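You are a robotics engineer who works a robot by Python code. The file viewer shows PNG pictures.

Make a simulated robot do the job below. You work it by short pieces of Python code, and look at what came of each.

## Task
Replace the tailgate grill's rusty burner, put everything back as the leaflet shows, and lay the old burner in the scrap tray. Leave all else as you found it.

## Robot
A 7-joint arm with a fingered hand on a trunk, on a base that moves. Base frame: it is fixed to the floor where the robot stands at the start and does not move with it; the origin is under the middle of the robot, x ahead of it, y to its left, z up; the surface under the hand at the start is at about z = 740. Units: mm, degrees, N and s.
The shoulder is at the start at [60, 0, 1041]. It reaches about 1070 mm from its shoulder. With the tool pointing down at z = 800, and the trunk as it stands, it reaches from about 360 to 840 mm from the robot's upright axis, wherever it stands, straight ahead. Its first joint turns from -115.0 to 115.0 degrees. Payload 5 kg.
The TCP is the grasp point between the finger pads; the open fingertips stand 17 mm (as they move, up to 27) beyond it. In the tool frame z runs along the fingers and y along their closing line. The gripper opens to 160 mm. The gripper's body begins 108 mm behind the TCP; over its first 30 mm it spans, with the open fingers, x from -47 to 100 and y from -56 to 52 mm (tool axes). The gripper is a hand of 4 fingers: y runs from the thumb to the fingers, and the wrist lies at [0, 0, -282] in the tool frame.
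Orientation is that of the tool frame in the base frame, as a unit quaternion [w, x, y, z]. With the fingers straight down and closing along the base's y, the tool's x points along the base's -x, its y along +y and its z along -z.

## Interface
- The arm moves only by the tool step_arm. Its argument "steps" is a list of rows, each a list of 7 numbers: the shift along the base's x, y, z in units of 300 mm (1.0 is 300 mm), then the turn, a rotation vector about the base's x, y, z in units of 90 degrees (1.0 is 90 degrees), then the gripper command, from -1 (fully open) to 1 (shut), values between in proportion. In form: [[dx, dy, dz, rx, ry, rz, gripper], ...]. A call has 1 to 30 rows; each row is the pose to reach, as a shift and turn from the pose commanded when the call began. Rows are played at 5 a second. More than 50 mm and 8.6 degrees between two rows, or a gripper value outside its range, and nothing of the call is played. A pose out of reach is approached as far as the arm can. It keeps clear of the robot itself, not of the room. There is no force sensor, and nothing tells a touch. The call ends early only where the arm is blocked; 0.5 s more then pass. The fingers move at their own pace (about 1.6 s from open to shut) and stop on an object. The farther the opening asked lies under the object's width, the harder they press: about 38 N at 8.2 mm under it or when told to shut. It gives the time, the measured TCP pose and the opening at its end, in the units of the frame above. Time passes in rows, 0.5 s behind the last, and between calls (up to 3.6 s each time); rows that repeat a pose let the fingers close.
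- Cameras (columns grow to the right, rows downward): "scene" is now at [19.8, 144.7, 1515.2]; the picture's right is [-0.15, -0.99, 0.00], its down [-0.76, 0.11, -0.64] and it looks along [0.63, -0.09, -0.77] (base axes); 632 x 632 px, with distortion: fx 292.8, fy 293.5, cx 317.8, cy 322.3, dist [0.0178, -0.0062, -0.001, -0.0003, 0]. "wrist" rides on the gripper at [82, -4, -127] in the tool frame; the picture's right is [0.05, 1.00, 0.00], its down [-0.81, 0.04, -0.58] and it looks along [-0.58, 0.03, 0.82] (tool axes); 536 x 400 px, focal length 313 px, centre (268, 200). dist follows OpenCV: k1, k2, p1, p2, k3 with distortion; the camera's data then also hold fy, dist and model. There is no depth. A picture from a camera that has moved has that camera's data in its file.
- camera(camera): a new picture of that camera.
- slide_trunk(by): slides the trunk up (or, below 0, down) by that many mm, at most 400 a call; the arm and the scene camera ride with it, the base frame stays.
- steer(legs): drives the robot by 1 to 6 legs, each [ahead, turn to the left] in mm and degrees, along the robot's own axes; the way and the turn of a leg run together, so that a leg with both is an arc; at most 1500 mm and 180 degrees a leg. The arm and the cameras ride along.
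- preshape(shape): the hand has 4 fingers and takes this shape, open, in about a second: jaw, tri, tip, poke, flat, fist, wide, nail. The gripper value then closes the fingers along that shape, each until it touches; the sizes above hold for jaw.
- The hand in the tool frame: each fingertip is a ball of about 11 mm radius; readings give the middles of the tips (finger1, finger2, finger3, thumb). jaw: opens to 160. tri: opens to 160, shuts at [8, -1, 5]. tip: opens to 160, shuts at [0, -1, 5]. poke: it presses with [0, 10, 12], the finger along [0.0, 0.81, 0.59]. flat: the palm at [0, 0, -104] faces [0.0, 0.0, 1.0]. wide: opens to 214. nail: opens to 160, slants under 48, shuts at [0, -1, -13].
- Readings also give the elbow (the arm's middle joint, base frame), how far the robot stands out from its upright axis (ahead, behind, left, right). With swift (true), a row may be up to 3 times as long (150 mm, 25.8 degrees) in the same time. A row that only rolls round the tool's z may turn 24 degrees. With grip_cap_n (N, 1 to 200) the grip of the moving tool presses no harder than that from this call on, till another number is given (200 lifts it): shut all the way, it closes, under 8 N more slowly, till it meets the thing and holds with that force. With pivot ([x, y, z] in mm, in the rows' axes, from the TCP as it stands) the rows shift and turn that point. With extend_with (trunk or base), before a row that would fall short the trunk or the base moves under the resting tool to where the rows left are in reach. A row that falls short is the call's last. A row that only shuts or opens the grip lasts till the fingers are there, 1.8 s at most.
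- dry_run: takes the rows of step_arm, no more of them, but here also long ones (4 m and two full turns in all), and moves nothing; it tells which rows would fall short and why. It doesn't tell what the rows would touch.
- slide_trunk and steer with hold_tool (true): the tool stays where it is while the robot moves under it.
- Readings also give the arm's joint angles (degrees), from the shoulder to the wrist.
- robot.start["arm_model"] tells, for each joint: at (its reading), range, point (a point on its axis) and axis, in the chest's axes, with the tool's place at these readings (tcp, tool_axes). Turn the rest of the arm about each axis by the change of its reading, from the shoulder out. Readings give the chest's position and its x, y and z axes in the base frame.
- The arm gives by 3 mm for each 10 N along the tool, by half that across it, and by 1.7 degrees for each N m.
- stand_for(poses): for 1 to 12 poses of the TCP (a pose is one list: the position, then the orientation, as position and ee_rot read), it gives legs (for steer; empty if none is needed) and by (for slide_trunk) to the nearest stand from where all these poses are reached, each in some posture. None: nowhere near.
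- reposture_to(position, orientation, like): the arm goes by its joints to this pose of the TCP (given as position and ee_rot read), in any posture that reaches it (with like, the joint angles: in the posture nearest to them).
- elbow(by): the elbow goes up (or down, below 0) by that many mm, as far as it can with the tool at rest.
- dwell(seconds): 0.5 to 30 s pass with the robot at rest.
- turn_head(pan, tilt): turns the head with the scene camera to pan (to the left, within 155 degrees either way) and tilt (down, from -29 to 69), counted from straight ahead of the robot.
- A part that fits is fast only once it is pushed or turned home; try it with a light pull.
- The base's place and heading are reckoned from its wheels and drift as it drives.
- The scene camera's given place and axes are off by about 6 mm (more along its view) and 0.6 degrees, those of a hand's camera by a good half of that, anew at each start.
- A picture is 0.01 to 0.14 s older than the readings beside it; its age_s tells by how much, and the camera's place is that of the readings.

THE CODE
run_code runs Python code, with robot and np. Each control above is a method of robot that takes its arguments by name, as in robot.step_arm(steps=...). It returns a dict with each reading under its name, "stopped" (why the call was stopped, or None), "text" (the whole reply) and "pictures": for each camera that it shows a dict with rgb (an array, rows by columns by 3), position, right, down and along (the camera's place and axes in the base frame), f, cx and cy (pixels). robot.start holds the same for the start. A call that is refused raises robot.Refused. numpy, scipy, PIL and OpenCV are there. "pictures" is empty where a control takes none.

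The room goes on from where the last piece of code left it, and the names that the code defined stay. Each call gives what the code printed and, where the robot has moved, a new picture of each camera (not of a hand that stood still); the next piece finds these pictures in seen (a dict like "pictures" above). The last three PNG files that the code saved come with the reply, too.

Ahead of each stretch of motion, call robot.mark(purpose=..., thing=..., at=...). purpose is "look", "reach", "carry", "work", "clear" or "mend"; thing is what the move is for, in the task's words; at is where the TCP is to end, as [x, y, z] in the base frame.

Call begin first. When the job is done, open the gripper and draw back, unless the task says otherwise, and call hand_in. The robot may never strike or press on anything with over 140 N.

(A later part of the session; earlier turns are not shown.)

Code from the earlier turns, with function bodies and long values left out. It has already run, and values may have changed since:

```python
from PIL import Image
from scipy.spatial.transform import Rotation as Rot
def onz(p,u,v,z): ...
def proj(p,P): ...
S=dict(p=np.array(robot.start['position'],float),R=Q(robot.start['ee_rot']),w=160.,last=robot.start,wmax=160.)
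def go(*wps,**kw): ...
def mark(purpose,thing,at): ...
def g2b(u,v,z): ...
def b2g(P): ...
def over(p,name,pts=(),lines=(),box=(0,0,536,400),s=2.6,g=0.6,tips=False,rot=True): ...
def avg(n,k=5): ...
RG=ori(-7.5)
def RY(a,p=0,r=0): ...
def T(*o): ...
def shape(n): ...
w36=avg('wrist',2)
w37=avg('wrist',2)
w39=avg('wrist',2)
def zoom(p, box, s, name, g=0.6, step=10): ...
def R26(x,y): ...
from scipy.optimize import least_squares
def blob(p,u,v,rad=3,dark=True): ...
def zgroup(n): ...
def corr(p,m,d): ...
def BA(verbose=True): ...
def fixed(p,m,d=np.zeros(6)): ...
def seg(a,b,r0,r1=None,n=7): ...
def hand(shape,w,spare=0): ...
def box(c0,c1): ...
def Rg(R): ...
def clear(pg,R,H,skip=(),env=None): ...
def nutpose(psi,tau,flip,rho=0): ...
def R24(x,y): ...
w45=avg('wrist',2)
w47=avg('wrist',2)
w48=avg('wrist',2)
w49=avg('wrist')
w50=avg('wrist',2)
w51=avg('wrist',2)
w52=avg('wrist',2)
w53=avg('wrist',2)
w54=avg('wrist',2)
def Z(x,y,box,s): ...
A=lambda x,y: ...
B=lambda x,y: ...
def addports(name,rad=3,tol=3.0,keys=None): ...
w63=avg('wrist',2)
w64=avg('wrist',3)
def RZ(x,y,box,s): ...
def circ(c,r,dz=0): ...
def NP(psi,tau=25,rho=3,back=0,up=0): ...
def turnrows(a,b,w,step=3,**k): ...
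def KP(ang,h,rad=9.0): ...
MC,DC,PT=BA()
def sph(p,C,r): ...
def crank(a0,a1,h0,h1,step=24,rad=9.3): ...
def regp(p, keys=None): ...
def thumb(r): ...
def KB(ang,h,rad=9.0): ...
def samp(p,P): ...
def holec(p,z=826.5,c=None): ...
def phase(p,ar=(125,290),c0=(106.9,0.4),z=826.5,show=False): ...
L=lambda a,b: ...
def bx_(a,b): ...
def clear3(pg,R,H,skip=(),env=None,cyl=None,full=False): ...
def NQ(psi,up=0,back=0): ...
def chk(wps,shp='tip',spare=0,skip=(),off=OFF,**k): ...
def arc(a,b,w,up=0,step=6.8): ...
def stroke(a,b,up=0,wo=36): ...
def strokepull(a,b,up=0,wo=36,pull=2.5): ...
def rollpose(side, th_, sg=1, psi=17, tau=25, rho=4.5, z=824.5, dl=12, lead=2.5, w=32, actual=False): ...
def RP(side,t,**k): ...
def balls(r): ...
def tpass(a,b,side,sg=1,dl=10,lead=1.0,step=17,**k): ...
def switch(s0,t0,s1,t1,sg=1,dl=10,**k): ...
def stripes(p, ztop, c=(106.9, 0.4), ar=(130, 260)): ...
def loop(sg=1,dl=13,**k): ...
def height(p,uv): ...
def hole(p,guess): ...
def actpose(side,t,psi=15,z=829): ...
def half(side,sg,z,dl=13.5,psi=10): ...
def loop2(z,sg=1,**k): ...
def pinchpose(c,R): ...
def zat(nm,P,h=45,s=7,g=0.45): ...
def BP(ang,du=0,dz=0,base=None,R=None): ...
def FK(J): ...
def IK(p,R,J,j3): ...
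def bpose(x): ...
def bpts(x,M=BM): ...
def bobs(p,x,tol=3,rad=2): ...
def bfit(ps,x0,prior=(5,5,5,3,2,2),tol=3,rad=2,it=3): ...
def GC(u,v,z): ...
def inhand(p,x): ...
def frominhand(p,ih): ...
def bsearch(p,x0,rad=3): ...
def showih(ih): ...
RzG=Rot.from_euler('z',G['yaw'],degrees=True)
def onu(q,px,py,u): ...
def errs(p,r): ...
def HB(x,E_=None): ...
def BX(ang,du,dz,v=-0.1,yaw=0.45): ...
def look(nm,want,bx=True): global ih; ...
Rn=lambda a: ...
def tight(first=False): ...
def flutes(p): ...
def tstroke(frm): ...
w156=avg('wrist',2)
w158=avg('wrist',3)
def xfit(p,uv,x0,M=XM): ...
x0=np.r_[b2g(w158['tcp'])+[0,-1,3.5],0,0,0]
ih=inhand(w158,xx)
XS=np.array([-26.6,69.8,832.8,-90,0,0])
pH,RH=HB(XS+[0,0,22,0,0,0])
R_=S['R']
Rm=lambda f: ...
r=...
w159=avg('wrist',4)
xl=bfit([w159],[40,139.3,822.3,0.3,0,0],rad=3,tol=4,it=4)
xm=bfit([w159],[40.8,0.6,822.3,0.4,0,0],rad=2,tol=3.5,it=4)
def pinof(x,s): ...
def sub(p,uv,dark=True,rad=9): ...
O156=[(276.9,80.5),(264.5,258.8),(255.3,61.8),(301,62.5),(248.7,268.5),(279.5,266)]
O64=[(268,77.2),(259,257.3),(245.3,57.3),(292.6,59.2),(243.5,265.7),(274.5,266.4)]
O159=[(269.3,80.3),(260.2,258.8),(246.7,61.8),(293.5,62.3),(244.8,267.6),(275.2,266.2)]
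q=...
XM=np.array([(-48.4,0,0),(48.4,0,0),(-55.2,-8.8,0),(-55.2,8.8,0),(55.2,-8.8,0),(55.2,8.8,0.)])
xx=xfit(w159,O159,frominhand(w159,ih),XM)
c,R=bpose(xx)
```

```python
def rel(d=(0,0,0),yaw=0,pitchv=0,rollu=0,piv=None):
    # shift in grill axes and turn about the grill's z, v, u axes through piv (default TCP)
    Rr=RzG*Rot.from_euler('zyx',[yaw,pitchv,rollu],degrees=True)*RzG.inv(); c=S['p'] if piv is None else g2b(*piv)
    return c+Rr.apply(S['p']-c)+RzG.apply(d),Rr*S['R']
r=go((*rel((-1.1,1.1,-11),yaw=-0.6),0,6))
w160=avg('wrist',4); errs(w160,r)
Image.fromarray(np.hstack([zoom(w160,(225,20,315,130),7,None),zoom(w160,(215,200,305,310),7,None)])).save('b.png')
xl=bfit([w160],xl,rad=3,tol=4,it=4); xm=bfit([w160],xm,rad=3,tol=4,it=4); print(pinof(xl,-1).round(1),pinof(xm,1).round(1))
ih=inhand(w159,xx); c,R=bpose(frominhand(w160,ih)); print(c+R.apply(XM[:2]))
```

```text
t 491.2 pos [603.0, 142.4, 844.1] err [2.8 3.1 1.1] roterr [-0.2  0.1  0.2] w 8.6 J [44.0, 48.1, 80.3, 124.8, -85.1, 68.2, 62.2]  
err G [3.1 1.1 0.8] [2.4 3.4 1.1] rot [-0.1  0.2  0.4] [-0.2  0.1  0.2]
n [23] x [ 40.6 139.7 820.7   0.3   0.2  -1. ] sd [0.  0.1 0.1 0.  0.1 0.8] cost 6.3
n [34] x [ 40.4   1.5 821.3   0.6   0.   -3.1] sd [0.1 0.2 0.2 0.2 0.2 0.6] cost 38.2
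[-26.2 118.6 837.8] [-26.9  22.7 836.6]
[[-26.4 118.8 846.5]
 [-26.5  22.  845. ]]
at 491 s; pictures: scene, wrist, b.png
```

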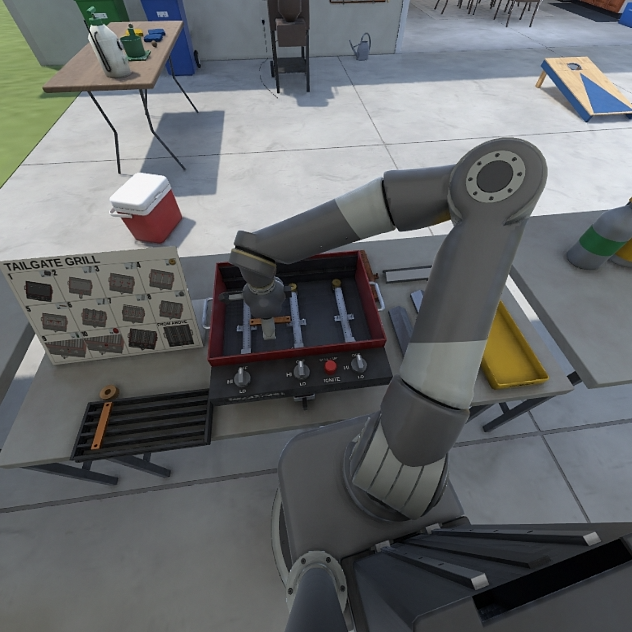

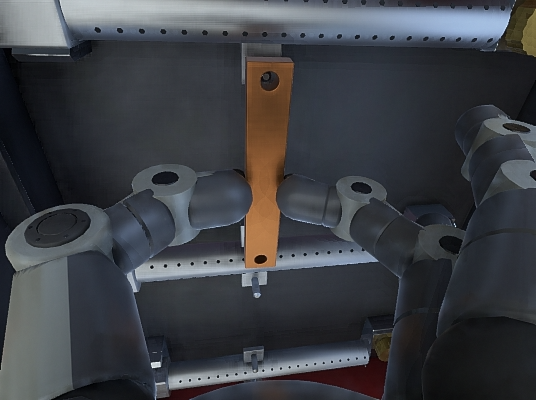

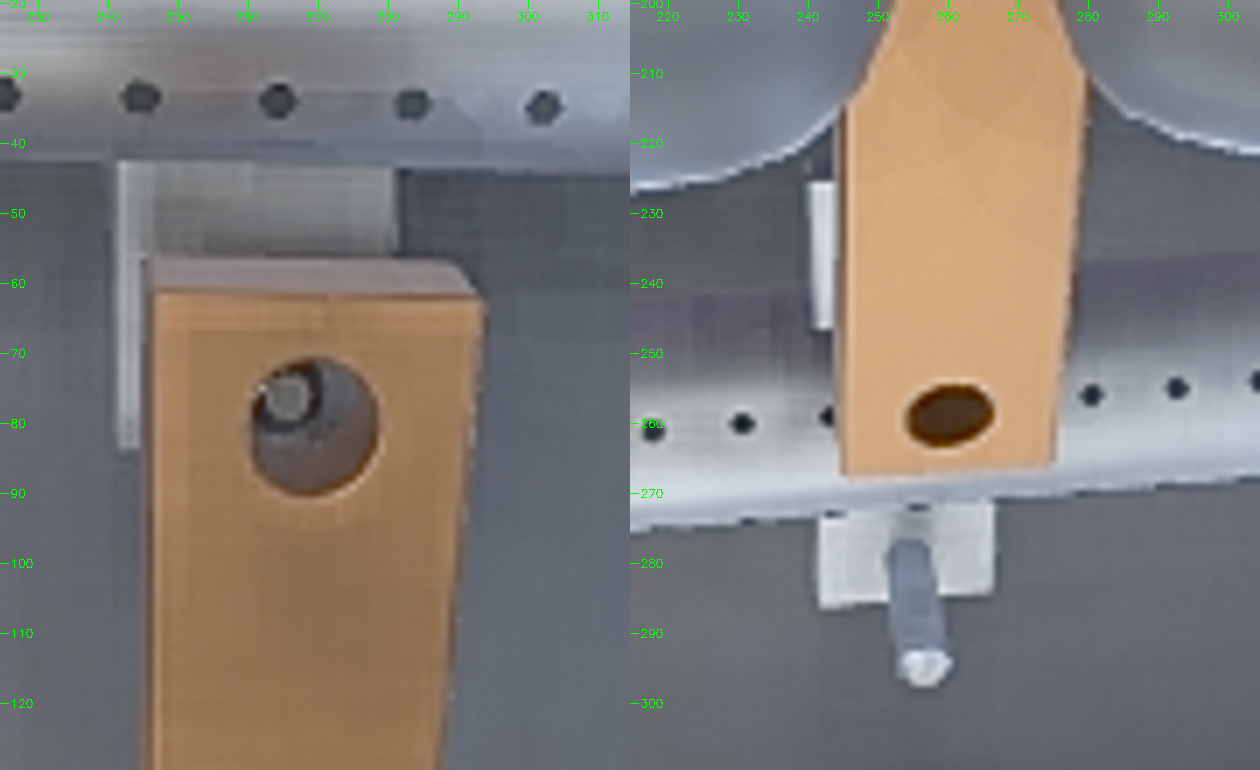

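```python
r=go((*rel((-0.2,0.3,-14.3)),0,3.6))
w161=avg('wrist',4); errs(w161,r)
Image.fromarray(np.hstack([zoom(w161,(225,20,315,130),7,None),zoom(w161,(215,200,305,310),7,None)])).save('b.png')
```

```text
t 492.4 pos [601.9, 141.0, 827.9] err [ 1.9  1.4 -0.8] roterr [-0.2  0.1  0.2] w 8.6 J [42.6, 48.9, 78.0, 125.2, -86.7, 66.7, 64.1]  
err G [1.7 1.  0.7] [ 1.7  1.6 -0.8] rot [-0.1  0.3  0.5] [-0.2  0.1  0.2]
at 492 s; pictures: scene, wrist, b.png
```

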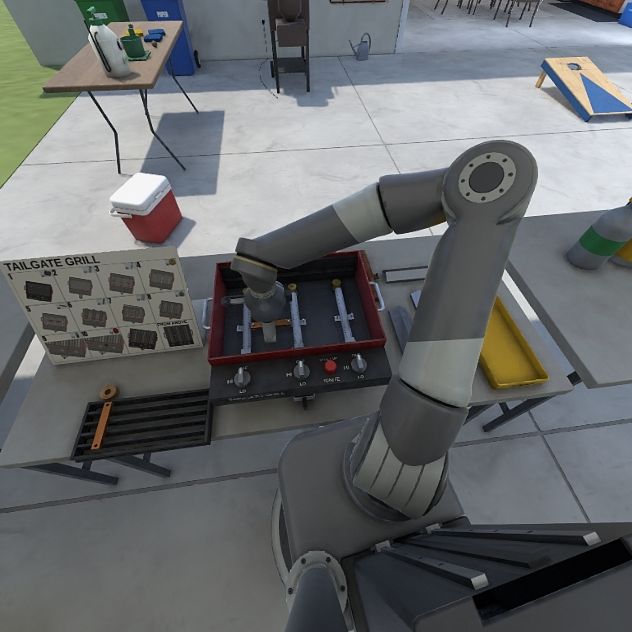

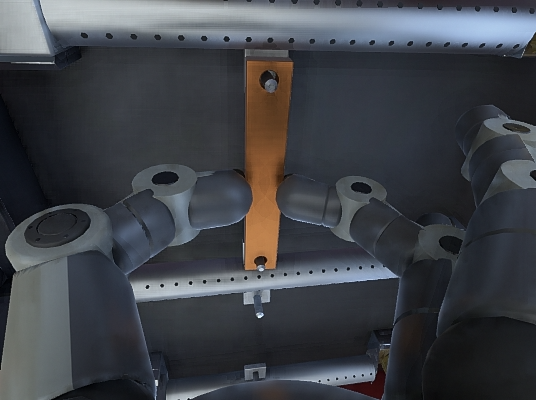

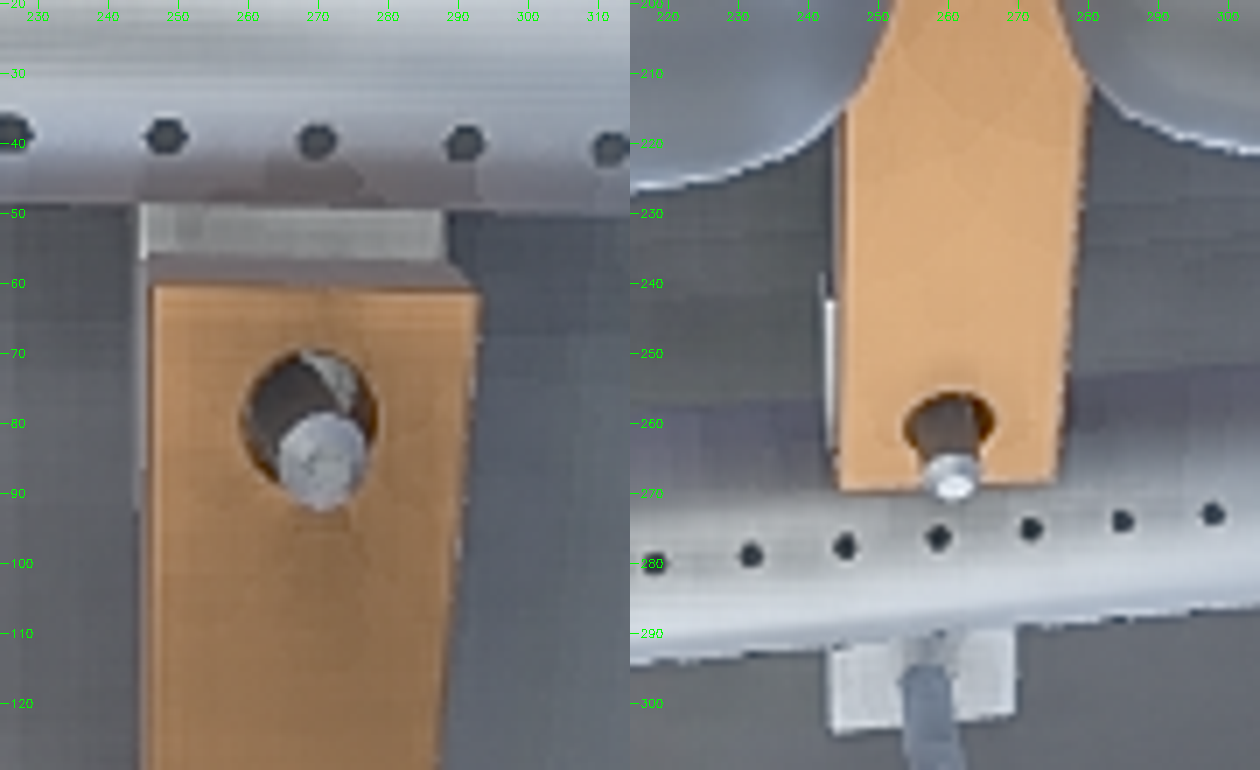

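```python
XL_cmd=(S['p'].copy(),S['R'])
mark('clear','crossover',S['p']+[0,0,110])
r=go((None,None,30),(*rel((0,0,20)),30,10)); w162=avg('wrist',2)
E=np.array([1.3,2.2,0.2])
mark('reach','crossover',g2b(-238,497.5,774.5))
r=go((g2b(-30,75,935),RY(-86,0,9),30,43),(g2b(-170,290,950),RY(-40,0,4),30,45),(g2b(-232,460,880),RY(-5),30,45),(GC(-238,498.5,815),RG,30,38),(GC(-238,498.5,790),RG,29,13))
w163=avg('wrist',3); errs(w163,r); print(r['fingertips'])
Image.fromarray(np.hstack([zoom(w162,(215,20,325,300),3.6,None),zoom(w163,(215,20,325,300),3.6,None)])).save('a.png')
```

```text
t 494.5 pos [602.4, 141.5, 848.9] err [2.4 1.9 0.2] roterr [-0.1  0.2  0.2] w 29.5 J [44.3, 47.3, 80.6, 124.8, -84.2, 68.0, 61.9]  
t 498.6 pos [447.5, 593.1, 790.6] err [1.9 2.8 0.8] roterr [-0.5  0.  -0.2] w 28.6 J [-29.7, 68.2, 65.1, 76.6, -87.1, 87.1, -10.9]  
err G [ 1.8  1.4 -0.6] [1.5 3.  0.8] rot [-0.4  0.1  0.2] [-0.5  0.  -0.2]
[[30.1, 122.3, -11.7], [0.0, 24.7, -11.5], [-29.8, 124.9, -14.5], [0.2, -27.4, -14.1]]
at 499 s; pictures: scene, wrist, a.png
```

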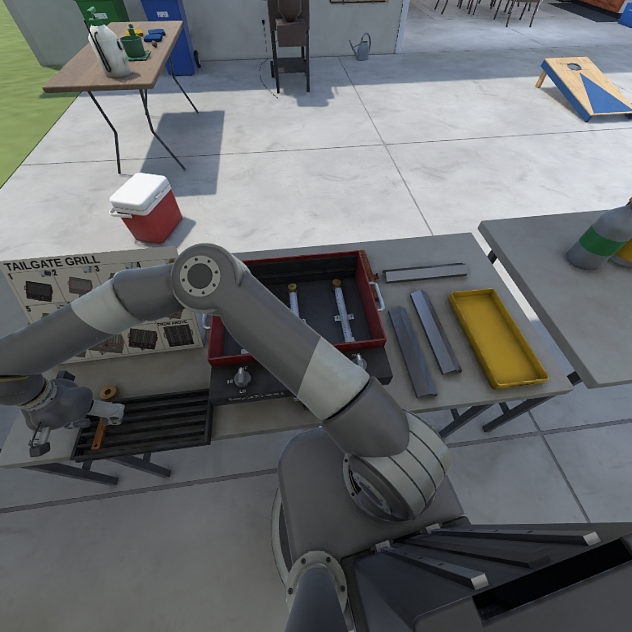

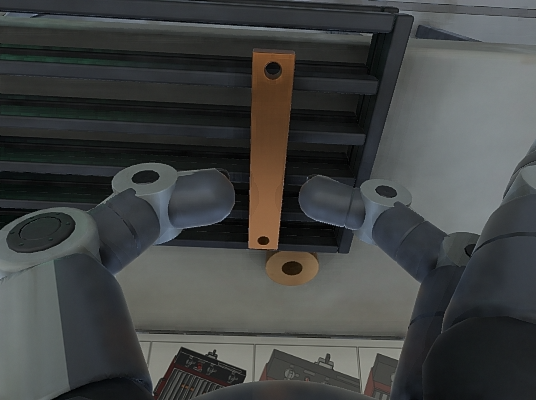

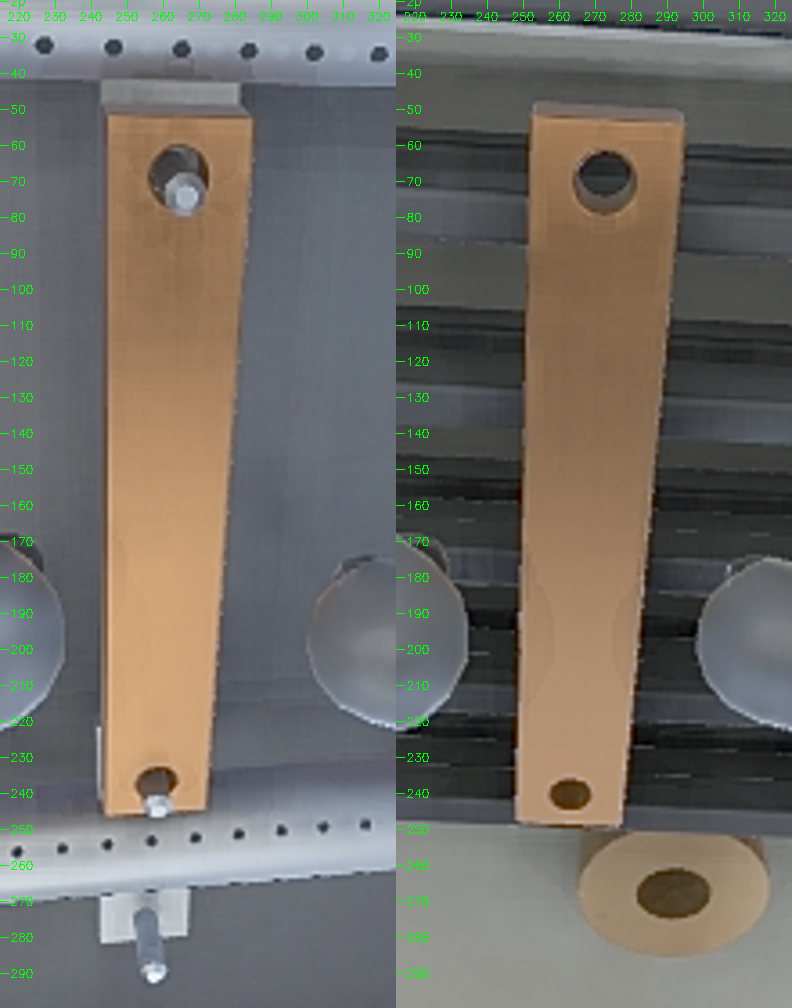

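```python
q=fixed(w163,MC); h=np.array([b2g(onz(q,272.7,70.2,777.3)),b2g(onz(q,263.2,240.4,777.3))]); print(h,b2g(w163['tcp']))
d=h.mean(0)-b2g(w163['tcp']); dz=774.3-(b2g(w163['tcp'])[2]+r['position'][2])/2; print(d,dz)
r=go((*rel((d[0],d[1]+1.5,dz)),28,8))
r=go((None,None,0),grip_cap_n=10); print(r['fingertips'])
mark('carry','crossover',g2b(-26.8,-69,829))
p_=S['p'].copy()
r=go((p_+[0,0,4],None,0),(p_+[0,0,12],None,0),(p_+[0,0,24],None,0)); print(r['fingertips'])
w164=avg('wrist',3)
Image.fromarray(np.hstack([zoom(w164,(225,30,315,120),7,None),zoom(w164,(215,210,305,300),7,None)])).save('b.png')
```

```text
[[-286.7  496.7  777.3]
 [-189.8  497.2  777.3]] [-237.5  497.7  789.2]
[ -0.7  -0.8 -11.9] -15.605648404545946
t 499.4 pos [447.6, 592.1, 775.1] err [2.6 1.  0.9] roterr [-0.2  0.  -0.1] w 28.5 J [-29.9, 69.2, 64.3, 76.9, -87.3, 85.6, -9.9]  
t 501.1 pos [446.4, 593.0, 774.3] err [1.4 1.9 0.1] roterr [-0.2  0.  -0.1] w 8.2 J [-29.9, 69.2, 64.3, 76.8, -87.3, 85.6, -9.9]  
[[30.2, 112.7, -5.1], [0.0, 13.1, -11.4], [-30.1, 112.8, -4.6], [-0.6, -21.5, -12.5]]
t 502.2 pos [446.7, 594.4, 797.5] err [ 1.7  3.3 -0.7] roterr [-0.2  0.  -0.1] w 7.5 J [-29.6, 67.6, 65.7, 76.4, -87.1, 88.0, -11.3]  
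[[29.7, 107.3, -1.2], [0.0, 13.1, -11.4], [-29.9, 94.9, 3.5], [0.7, -20.4, -13.1]]
at 502 s; pictures: scene, wrist, b.png
```

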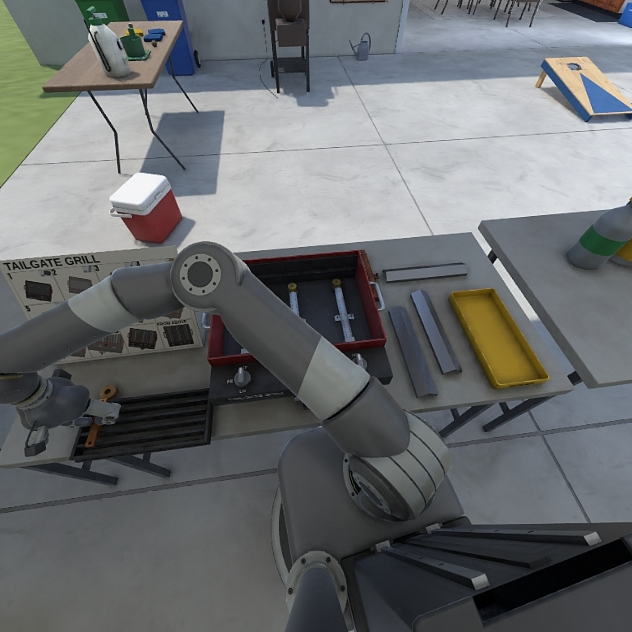

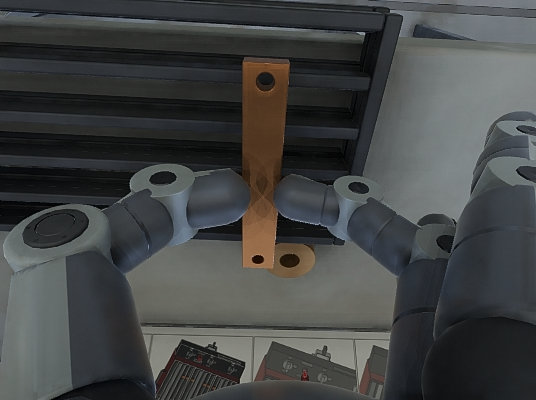

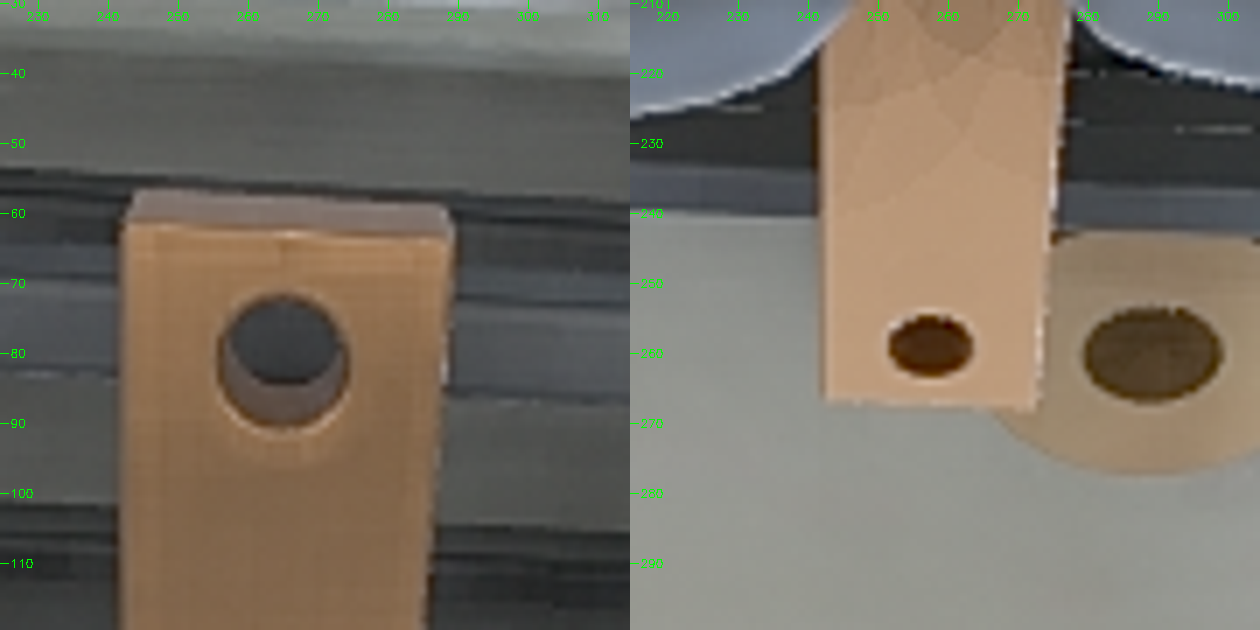

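```python
q=fixed(w164,MC); t=b2g(w164['tcp']); h=np.array([b2g(onz(q,265,81,t[2]+3)),b2g(onz(q,257.4,259,t[2]+3))]); print(h,np.linalg.norm(h[1]-h[0]))
xx=xfit(w164,[(265,81),(257.4,259),(242,61.5),(289.5,63.7),(242.3,266.8),(272.7,268)],np.r_[h.mean(0),0,0,0],XM)
xx=np.r_[h.mean(0),np.degrees(np.arctan2(h[1,1]-h[0,1],h[1,0]-h[0,0])),0,0]; print(xx)
ih=inhand(w164,xx); showih(ih)
E=np.array([1.8,1.6,0.6]); RE=np.array([-0.1,0.2,0.3])
XS=np.array([-26.7,-68.3,832.3,-89.9,0,0])
pH,RH=HB(XS+[0,0,19,0,0,0])
R_=S['R']; Rm=lambda f: Rot.from_rotvec((RH*R_.inv()).as_rotvec()*f)*R_
r=go((g2b(-232,470,860),Rm(0.05),0,42),(g2b(-185,330,942),Rm(0.3),0,45),(g2b(-40,-40,945),Rm(0.95),0,45),(pH+[0,0,45],RH,0,40),(pH,RH,0,16))
w165=avg('wrist',4); errs(w165,r)
Image.fromarray(np.hstack([zoom(w165,(225,20,315,130),7,None),zoom(w165,(215,200,305,310),7,None)])).save('b.png')
xm=bfit([w165],[40.4,1.2,822,0.5,0,0],rad=3,tol=4.5,it=4); xr=bfit([w165],[40.2,-138.5,822,0.3,0,0],rad=3,tol=4,it=4); print(pinof(xm,-1).round(1),pinof(xr,1).round(1))
c,R=bpose(frominhand(w165,ih)); print(c+R.apply(XM[:2]))
```

```text
[[-287.3  496.1  800.7]
 [-190.5  496.5  800.7]] 96.79885722460875
x [-238.7  496.4  800.5    0.3   -0.1   -0.3] res 1.1
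[-238.9  496.3  800.7    0.2    0.     0. ]
in hand [ 0.1 -3.7 -3. ] [ 179.9   -0.  -179.8]
t 506.6 pos [586.6, 2.8, 848.4] err [2.2 1.9 0.7] roterr [-0.   0.4  0.4] w 7.4 J [63.7, 50.4, 82.6, 123.7, -79.0, 75.8, 35.8]  
err G [ 2.5  1.1 -0.3] [2.  2.2 0.7] rot [0.1 0.5 0.6] [-0.   0.4  0.4]
n [22] x [ 37.9   1.  820.4   0.8   0.3   0. ] sd [0.  0.3 0.2 0.  0.1 2. ] cost 1.6
n [28] x [  39.8 -138.7  821.     0.5    0.1   -6.1] sd [0.1 0.3 0.2 0.2 0.2 0.6] cost 30.7
[-28.7 -20.9 837.3] [ -27.4 -116.6  835.3]
[[ -26.3  -20.4  850.6]
 [ -25.7 -117.2  850.3]]
at 507 s; pictures: scene, wrist, b.png
```

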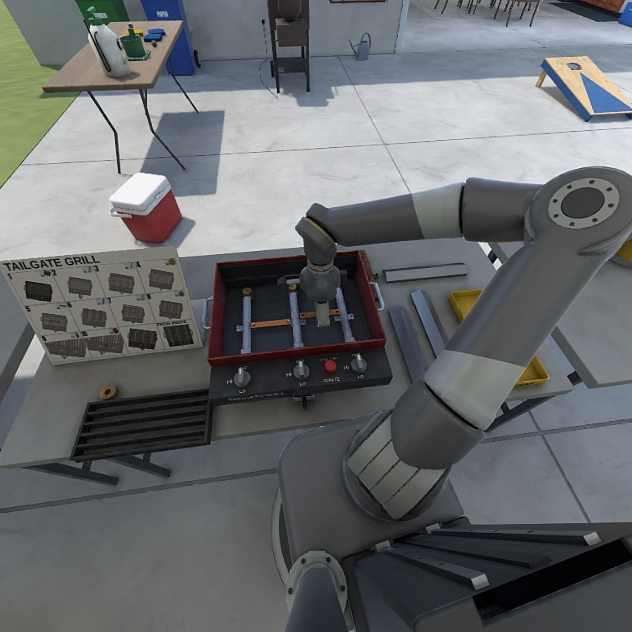

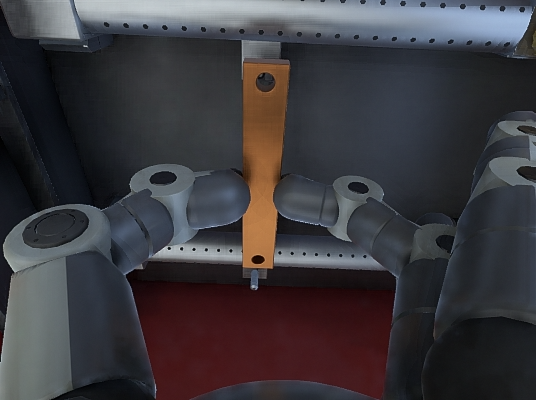

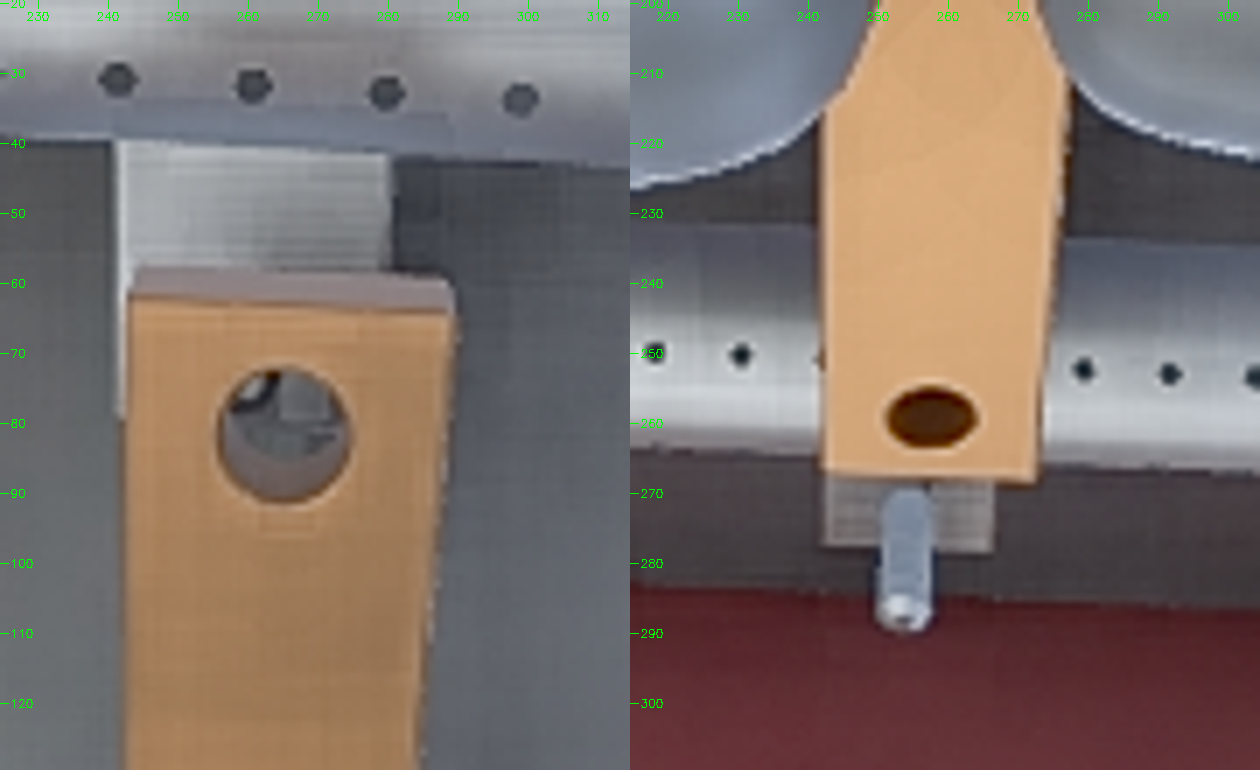

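```python
print(b2g(onz(fixed(w165,MC),259.3,72.8,837.3)))
r=go((*rel((-2.1,-0.1,-4.8),yaw=0.4),0,3))
w166=avg('wrist',4); errs(w166,r)
Image.fromarray(np.hstack([zoom(w166,(225,20,315,130),7,None),zoom(w166,(215,200,305,310),7,None)])).save('b.png')
xm=bfit([w166],xm,rad=3,tol=4.5,it=4); xr=bfit([w166],xr,rad=3,tol=4,it=4); print(pinof(xm,-1).round(1),pinof(xr,1).round(1))
c,R=bpose(frominhand(w166,ih)); print(c+R.apply(XM[:2]))
```

```text
[-29.  -20.7 837.3]
t 507.4 pos [584.2, 3.5, 843.4] err [1.9 2.4 0.5] roterr [ 0.1  0.3 -0.2] w 7.4 J [63.7, 50.6, 82.1, 124.4, -79.4, 75.0, 36.6]  
err G [1.6 2.1 0.4] [1.6 2.7 0.5] rot [0.  0.3 0.2] [ 0.1  0.3 -0.2]
n [22] x [ 37.5   2.4 821.5   0.9   0.1  -0. ] sd [0.  0.3 0.2 0.  0.1 2. ] cost 1.8
n [34] x [  39.5 -137.9  821.6    0.3    0.4   -6.2] sd [0.1 0.2 0.1 0.1 0.1 0.5] cost 31.1
[-29.1 -19.7 838.2] [ -27.6 -115.6  836.2]
[[ -29.3  -19.6  846.4]
 [ -28.6 -116.3  846.3]]
at 507 s; pictures: scene, wrist, b.png
```

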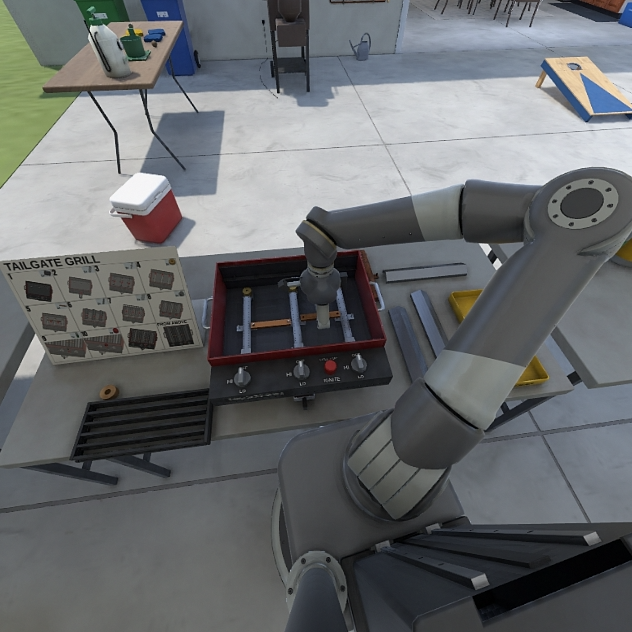

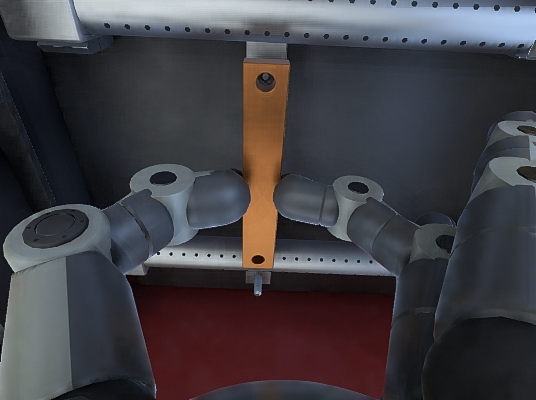

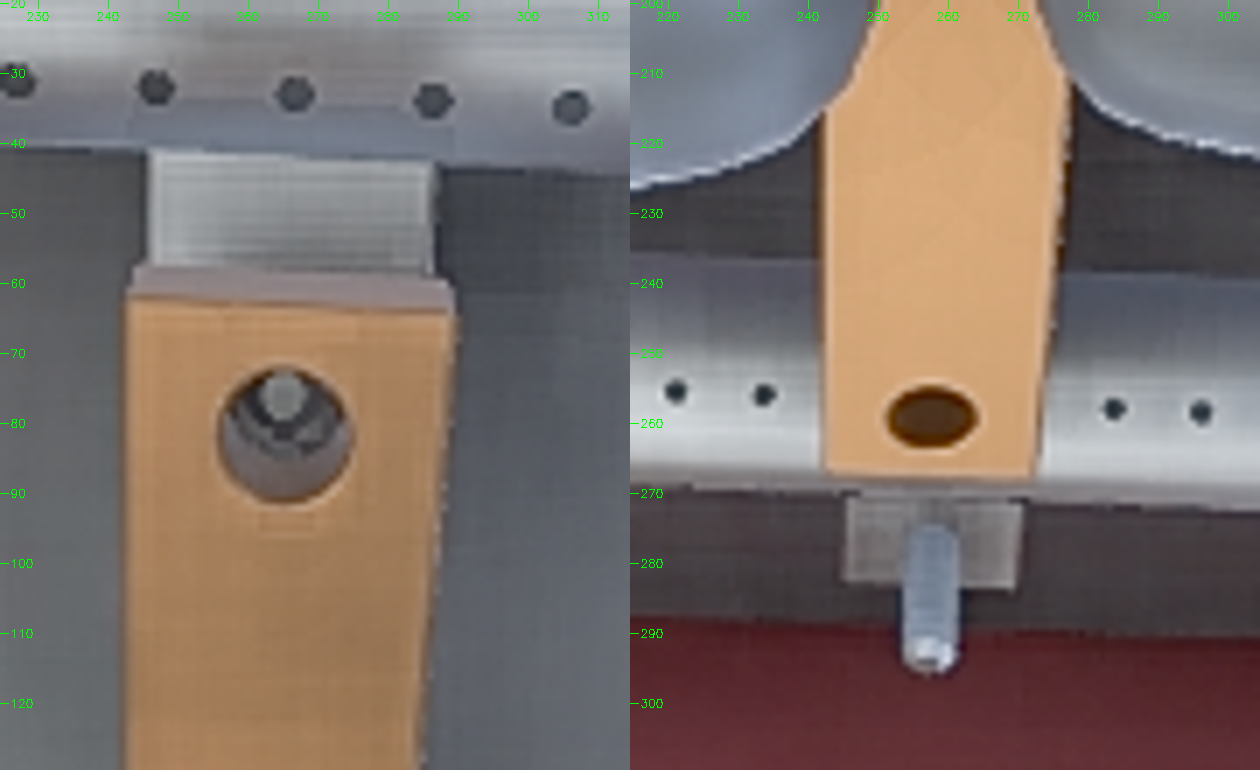

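```python
r=go((*rel((0.4,0.1,-1),yaw=0.5),0),(*rel((0.5,0.1,-14.6),yaw=0.5),0,3.5))
w167=avg('wrist',4); errs(w167,r)
Image.fromarray(np.hstack([zoom(w167,(225,20,315,130),7,None),zoom(w167,(215,200,305,310),7,None)])).save('b.png')
for nm in range(36,55):
    p=globals().get('w%d'%nm)
    if p is not None and 'tcp' in p: print(nm,b2g(p['tcp']).round(1),Rg(p['R']).as_euler('ZYX',degrees=True).round(1),p.get('w'))
```

```text
t 508.6 pos [585.4, 2.8, 828.2] err [ 2.6  1.7 -0.1] roterr [0.1 0.3 0.4] w 7.4 J [62.5, 51.4, 80.1, 124.8, -80.6, 73.4, 37.3]  
err G [1.8 1.8 0.5] [ 2.4  2.  -0.1] rot [0.1 0.3 0.5] [0.1 0.3 0.4]
36 [  0.    2.3 860.1] [-179.7   -0.2 -179.6] 51.9
37 [ -0.8   1.4 878.8] [-179.7   -0.2 -179.6] 51.8
38 [ -59.7 -424.8  763.5] [-179.8   -0.2 -179.6] 51.8
39 [ -59.4 -424.3  758.8] [-179.8   -0.1 -179.7] 51.8
40 [ -54.2 -411.9  851.5] [-179.7   -0.2 -179.7] 73.4
41 [-10.3 -11.5 933.7] [-180.    -0.2 -179.7] 70.8
42 [-25.  -57.  888.9] [  90.2   -0.1 -179.8] 39.4
43 [   3.  -137.6  919.3] [  0.2   0.1 170.4] 66.8
44 [   2.8 -138.6  853.7] [  0.2   0.2 170.3] 67.9
45 [   3.  -138.8  853.9] [  0.2   0.1 170.3] 52.2
46 [   3.  -137.5  873.6] [  0.3   0.1 170.4] 52.0
47 [-114.6 -331.8  758.2] [  0.1  -0.3 179.6] 52.0
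48 [-115.7 -333.6  847.8] [  0.1  -0.4 179.6] 69.0
49 [  4.8 136.8 920.1] [-179.6   -0.4  170.3] 67.8
50 [  1.7 138.5 853.9] [-179.7   -0.4  170.2] 67.8
51 [  1.6 138.7 853.9] [-179.7   -0.4  170.3] 52.2
52 [  2.8 138.7 874. ] [-179.7   -0.2  170.2] 52.0
53 [ 186.4 -478.8  759.1] [ 90.    0.2 179.7] 51.8
54 [ 180.8 -468.4  850.7] [ 90.2  -0.2 179.8] 69.4
at 509 s; pictures: scene, wrist, b.png
```

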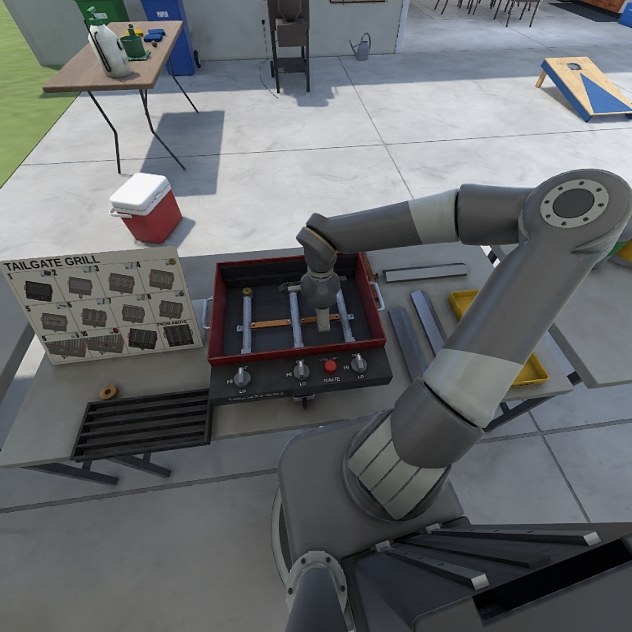

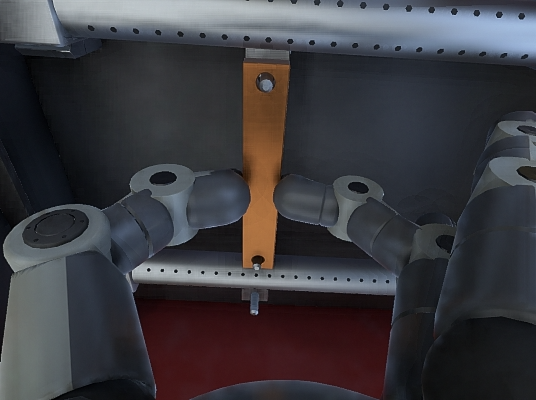

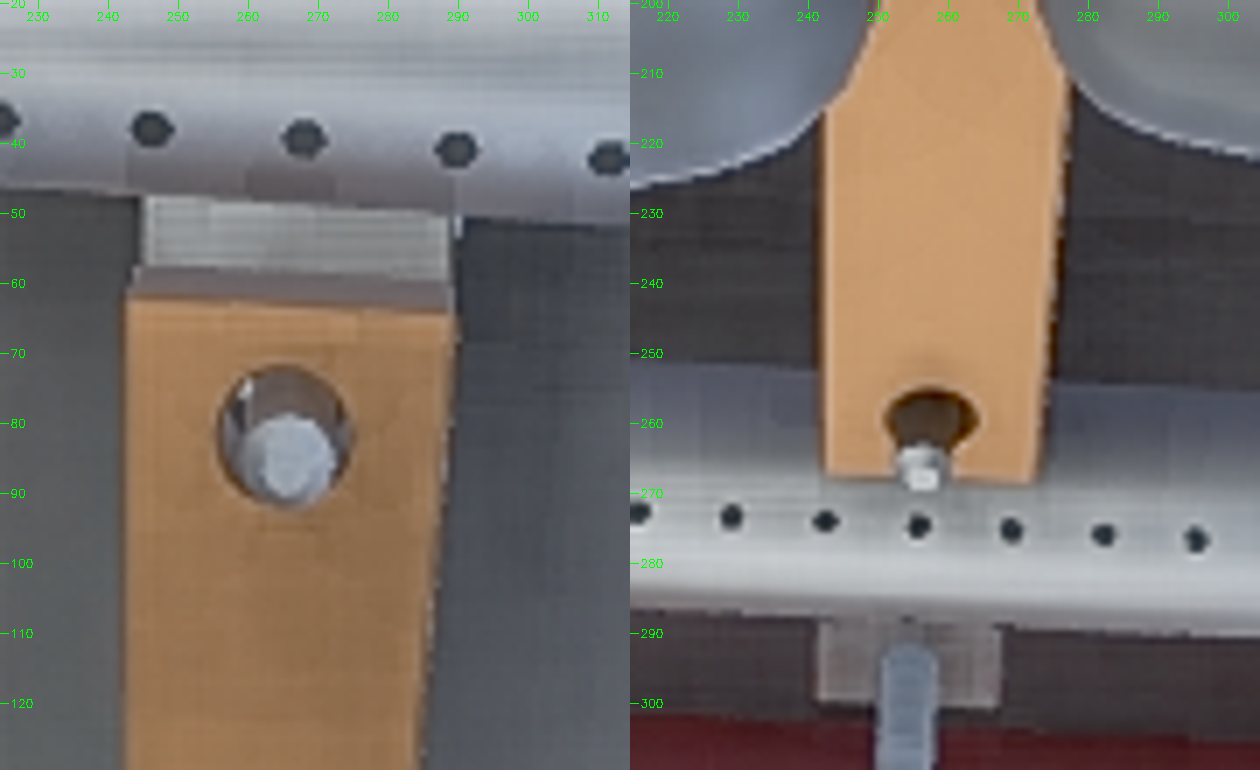

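```python
mark('clear','crossover',S['p']+[0,0,110])
r=go((None,None,30),(*rel((0,0,20)),30,10),(*rel((10,-15,110)),60,45)); w168=avg('wrist',2)
def gam(p,g=0.6): return (np.clip(p['rgb']/255,0,1)**g*255).astype(np.uint8)[::-1,::-1]
Image.fromarray(np.vstack([np.hstack([gam(p) for p in row]) for row in ((w49,w50,w51),(w52,w53,w54))])).save('a.png')
Image.fromarray(np.vstack([np.hstack([gam(p) for p in row]) for row in ((w36,w37,w39),(w45,w47,w48))])).save('b.png')
over(w168,'c.png',s=2)
```

```text
t 511.3 pos [592.1, -13.8, 939.7] err [1.4 1.3 1.4] roterr [0.1 0.3 0.4] w 56.4 J [71.0, 44.5, 92.2, 118.1, -72.0, 85.4, 22.6]
at 511 s; pictures: scene, wrist, a.png, b.png, c.png
```

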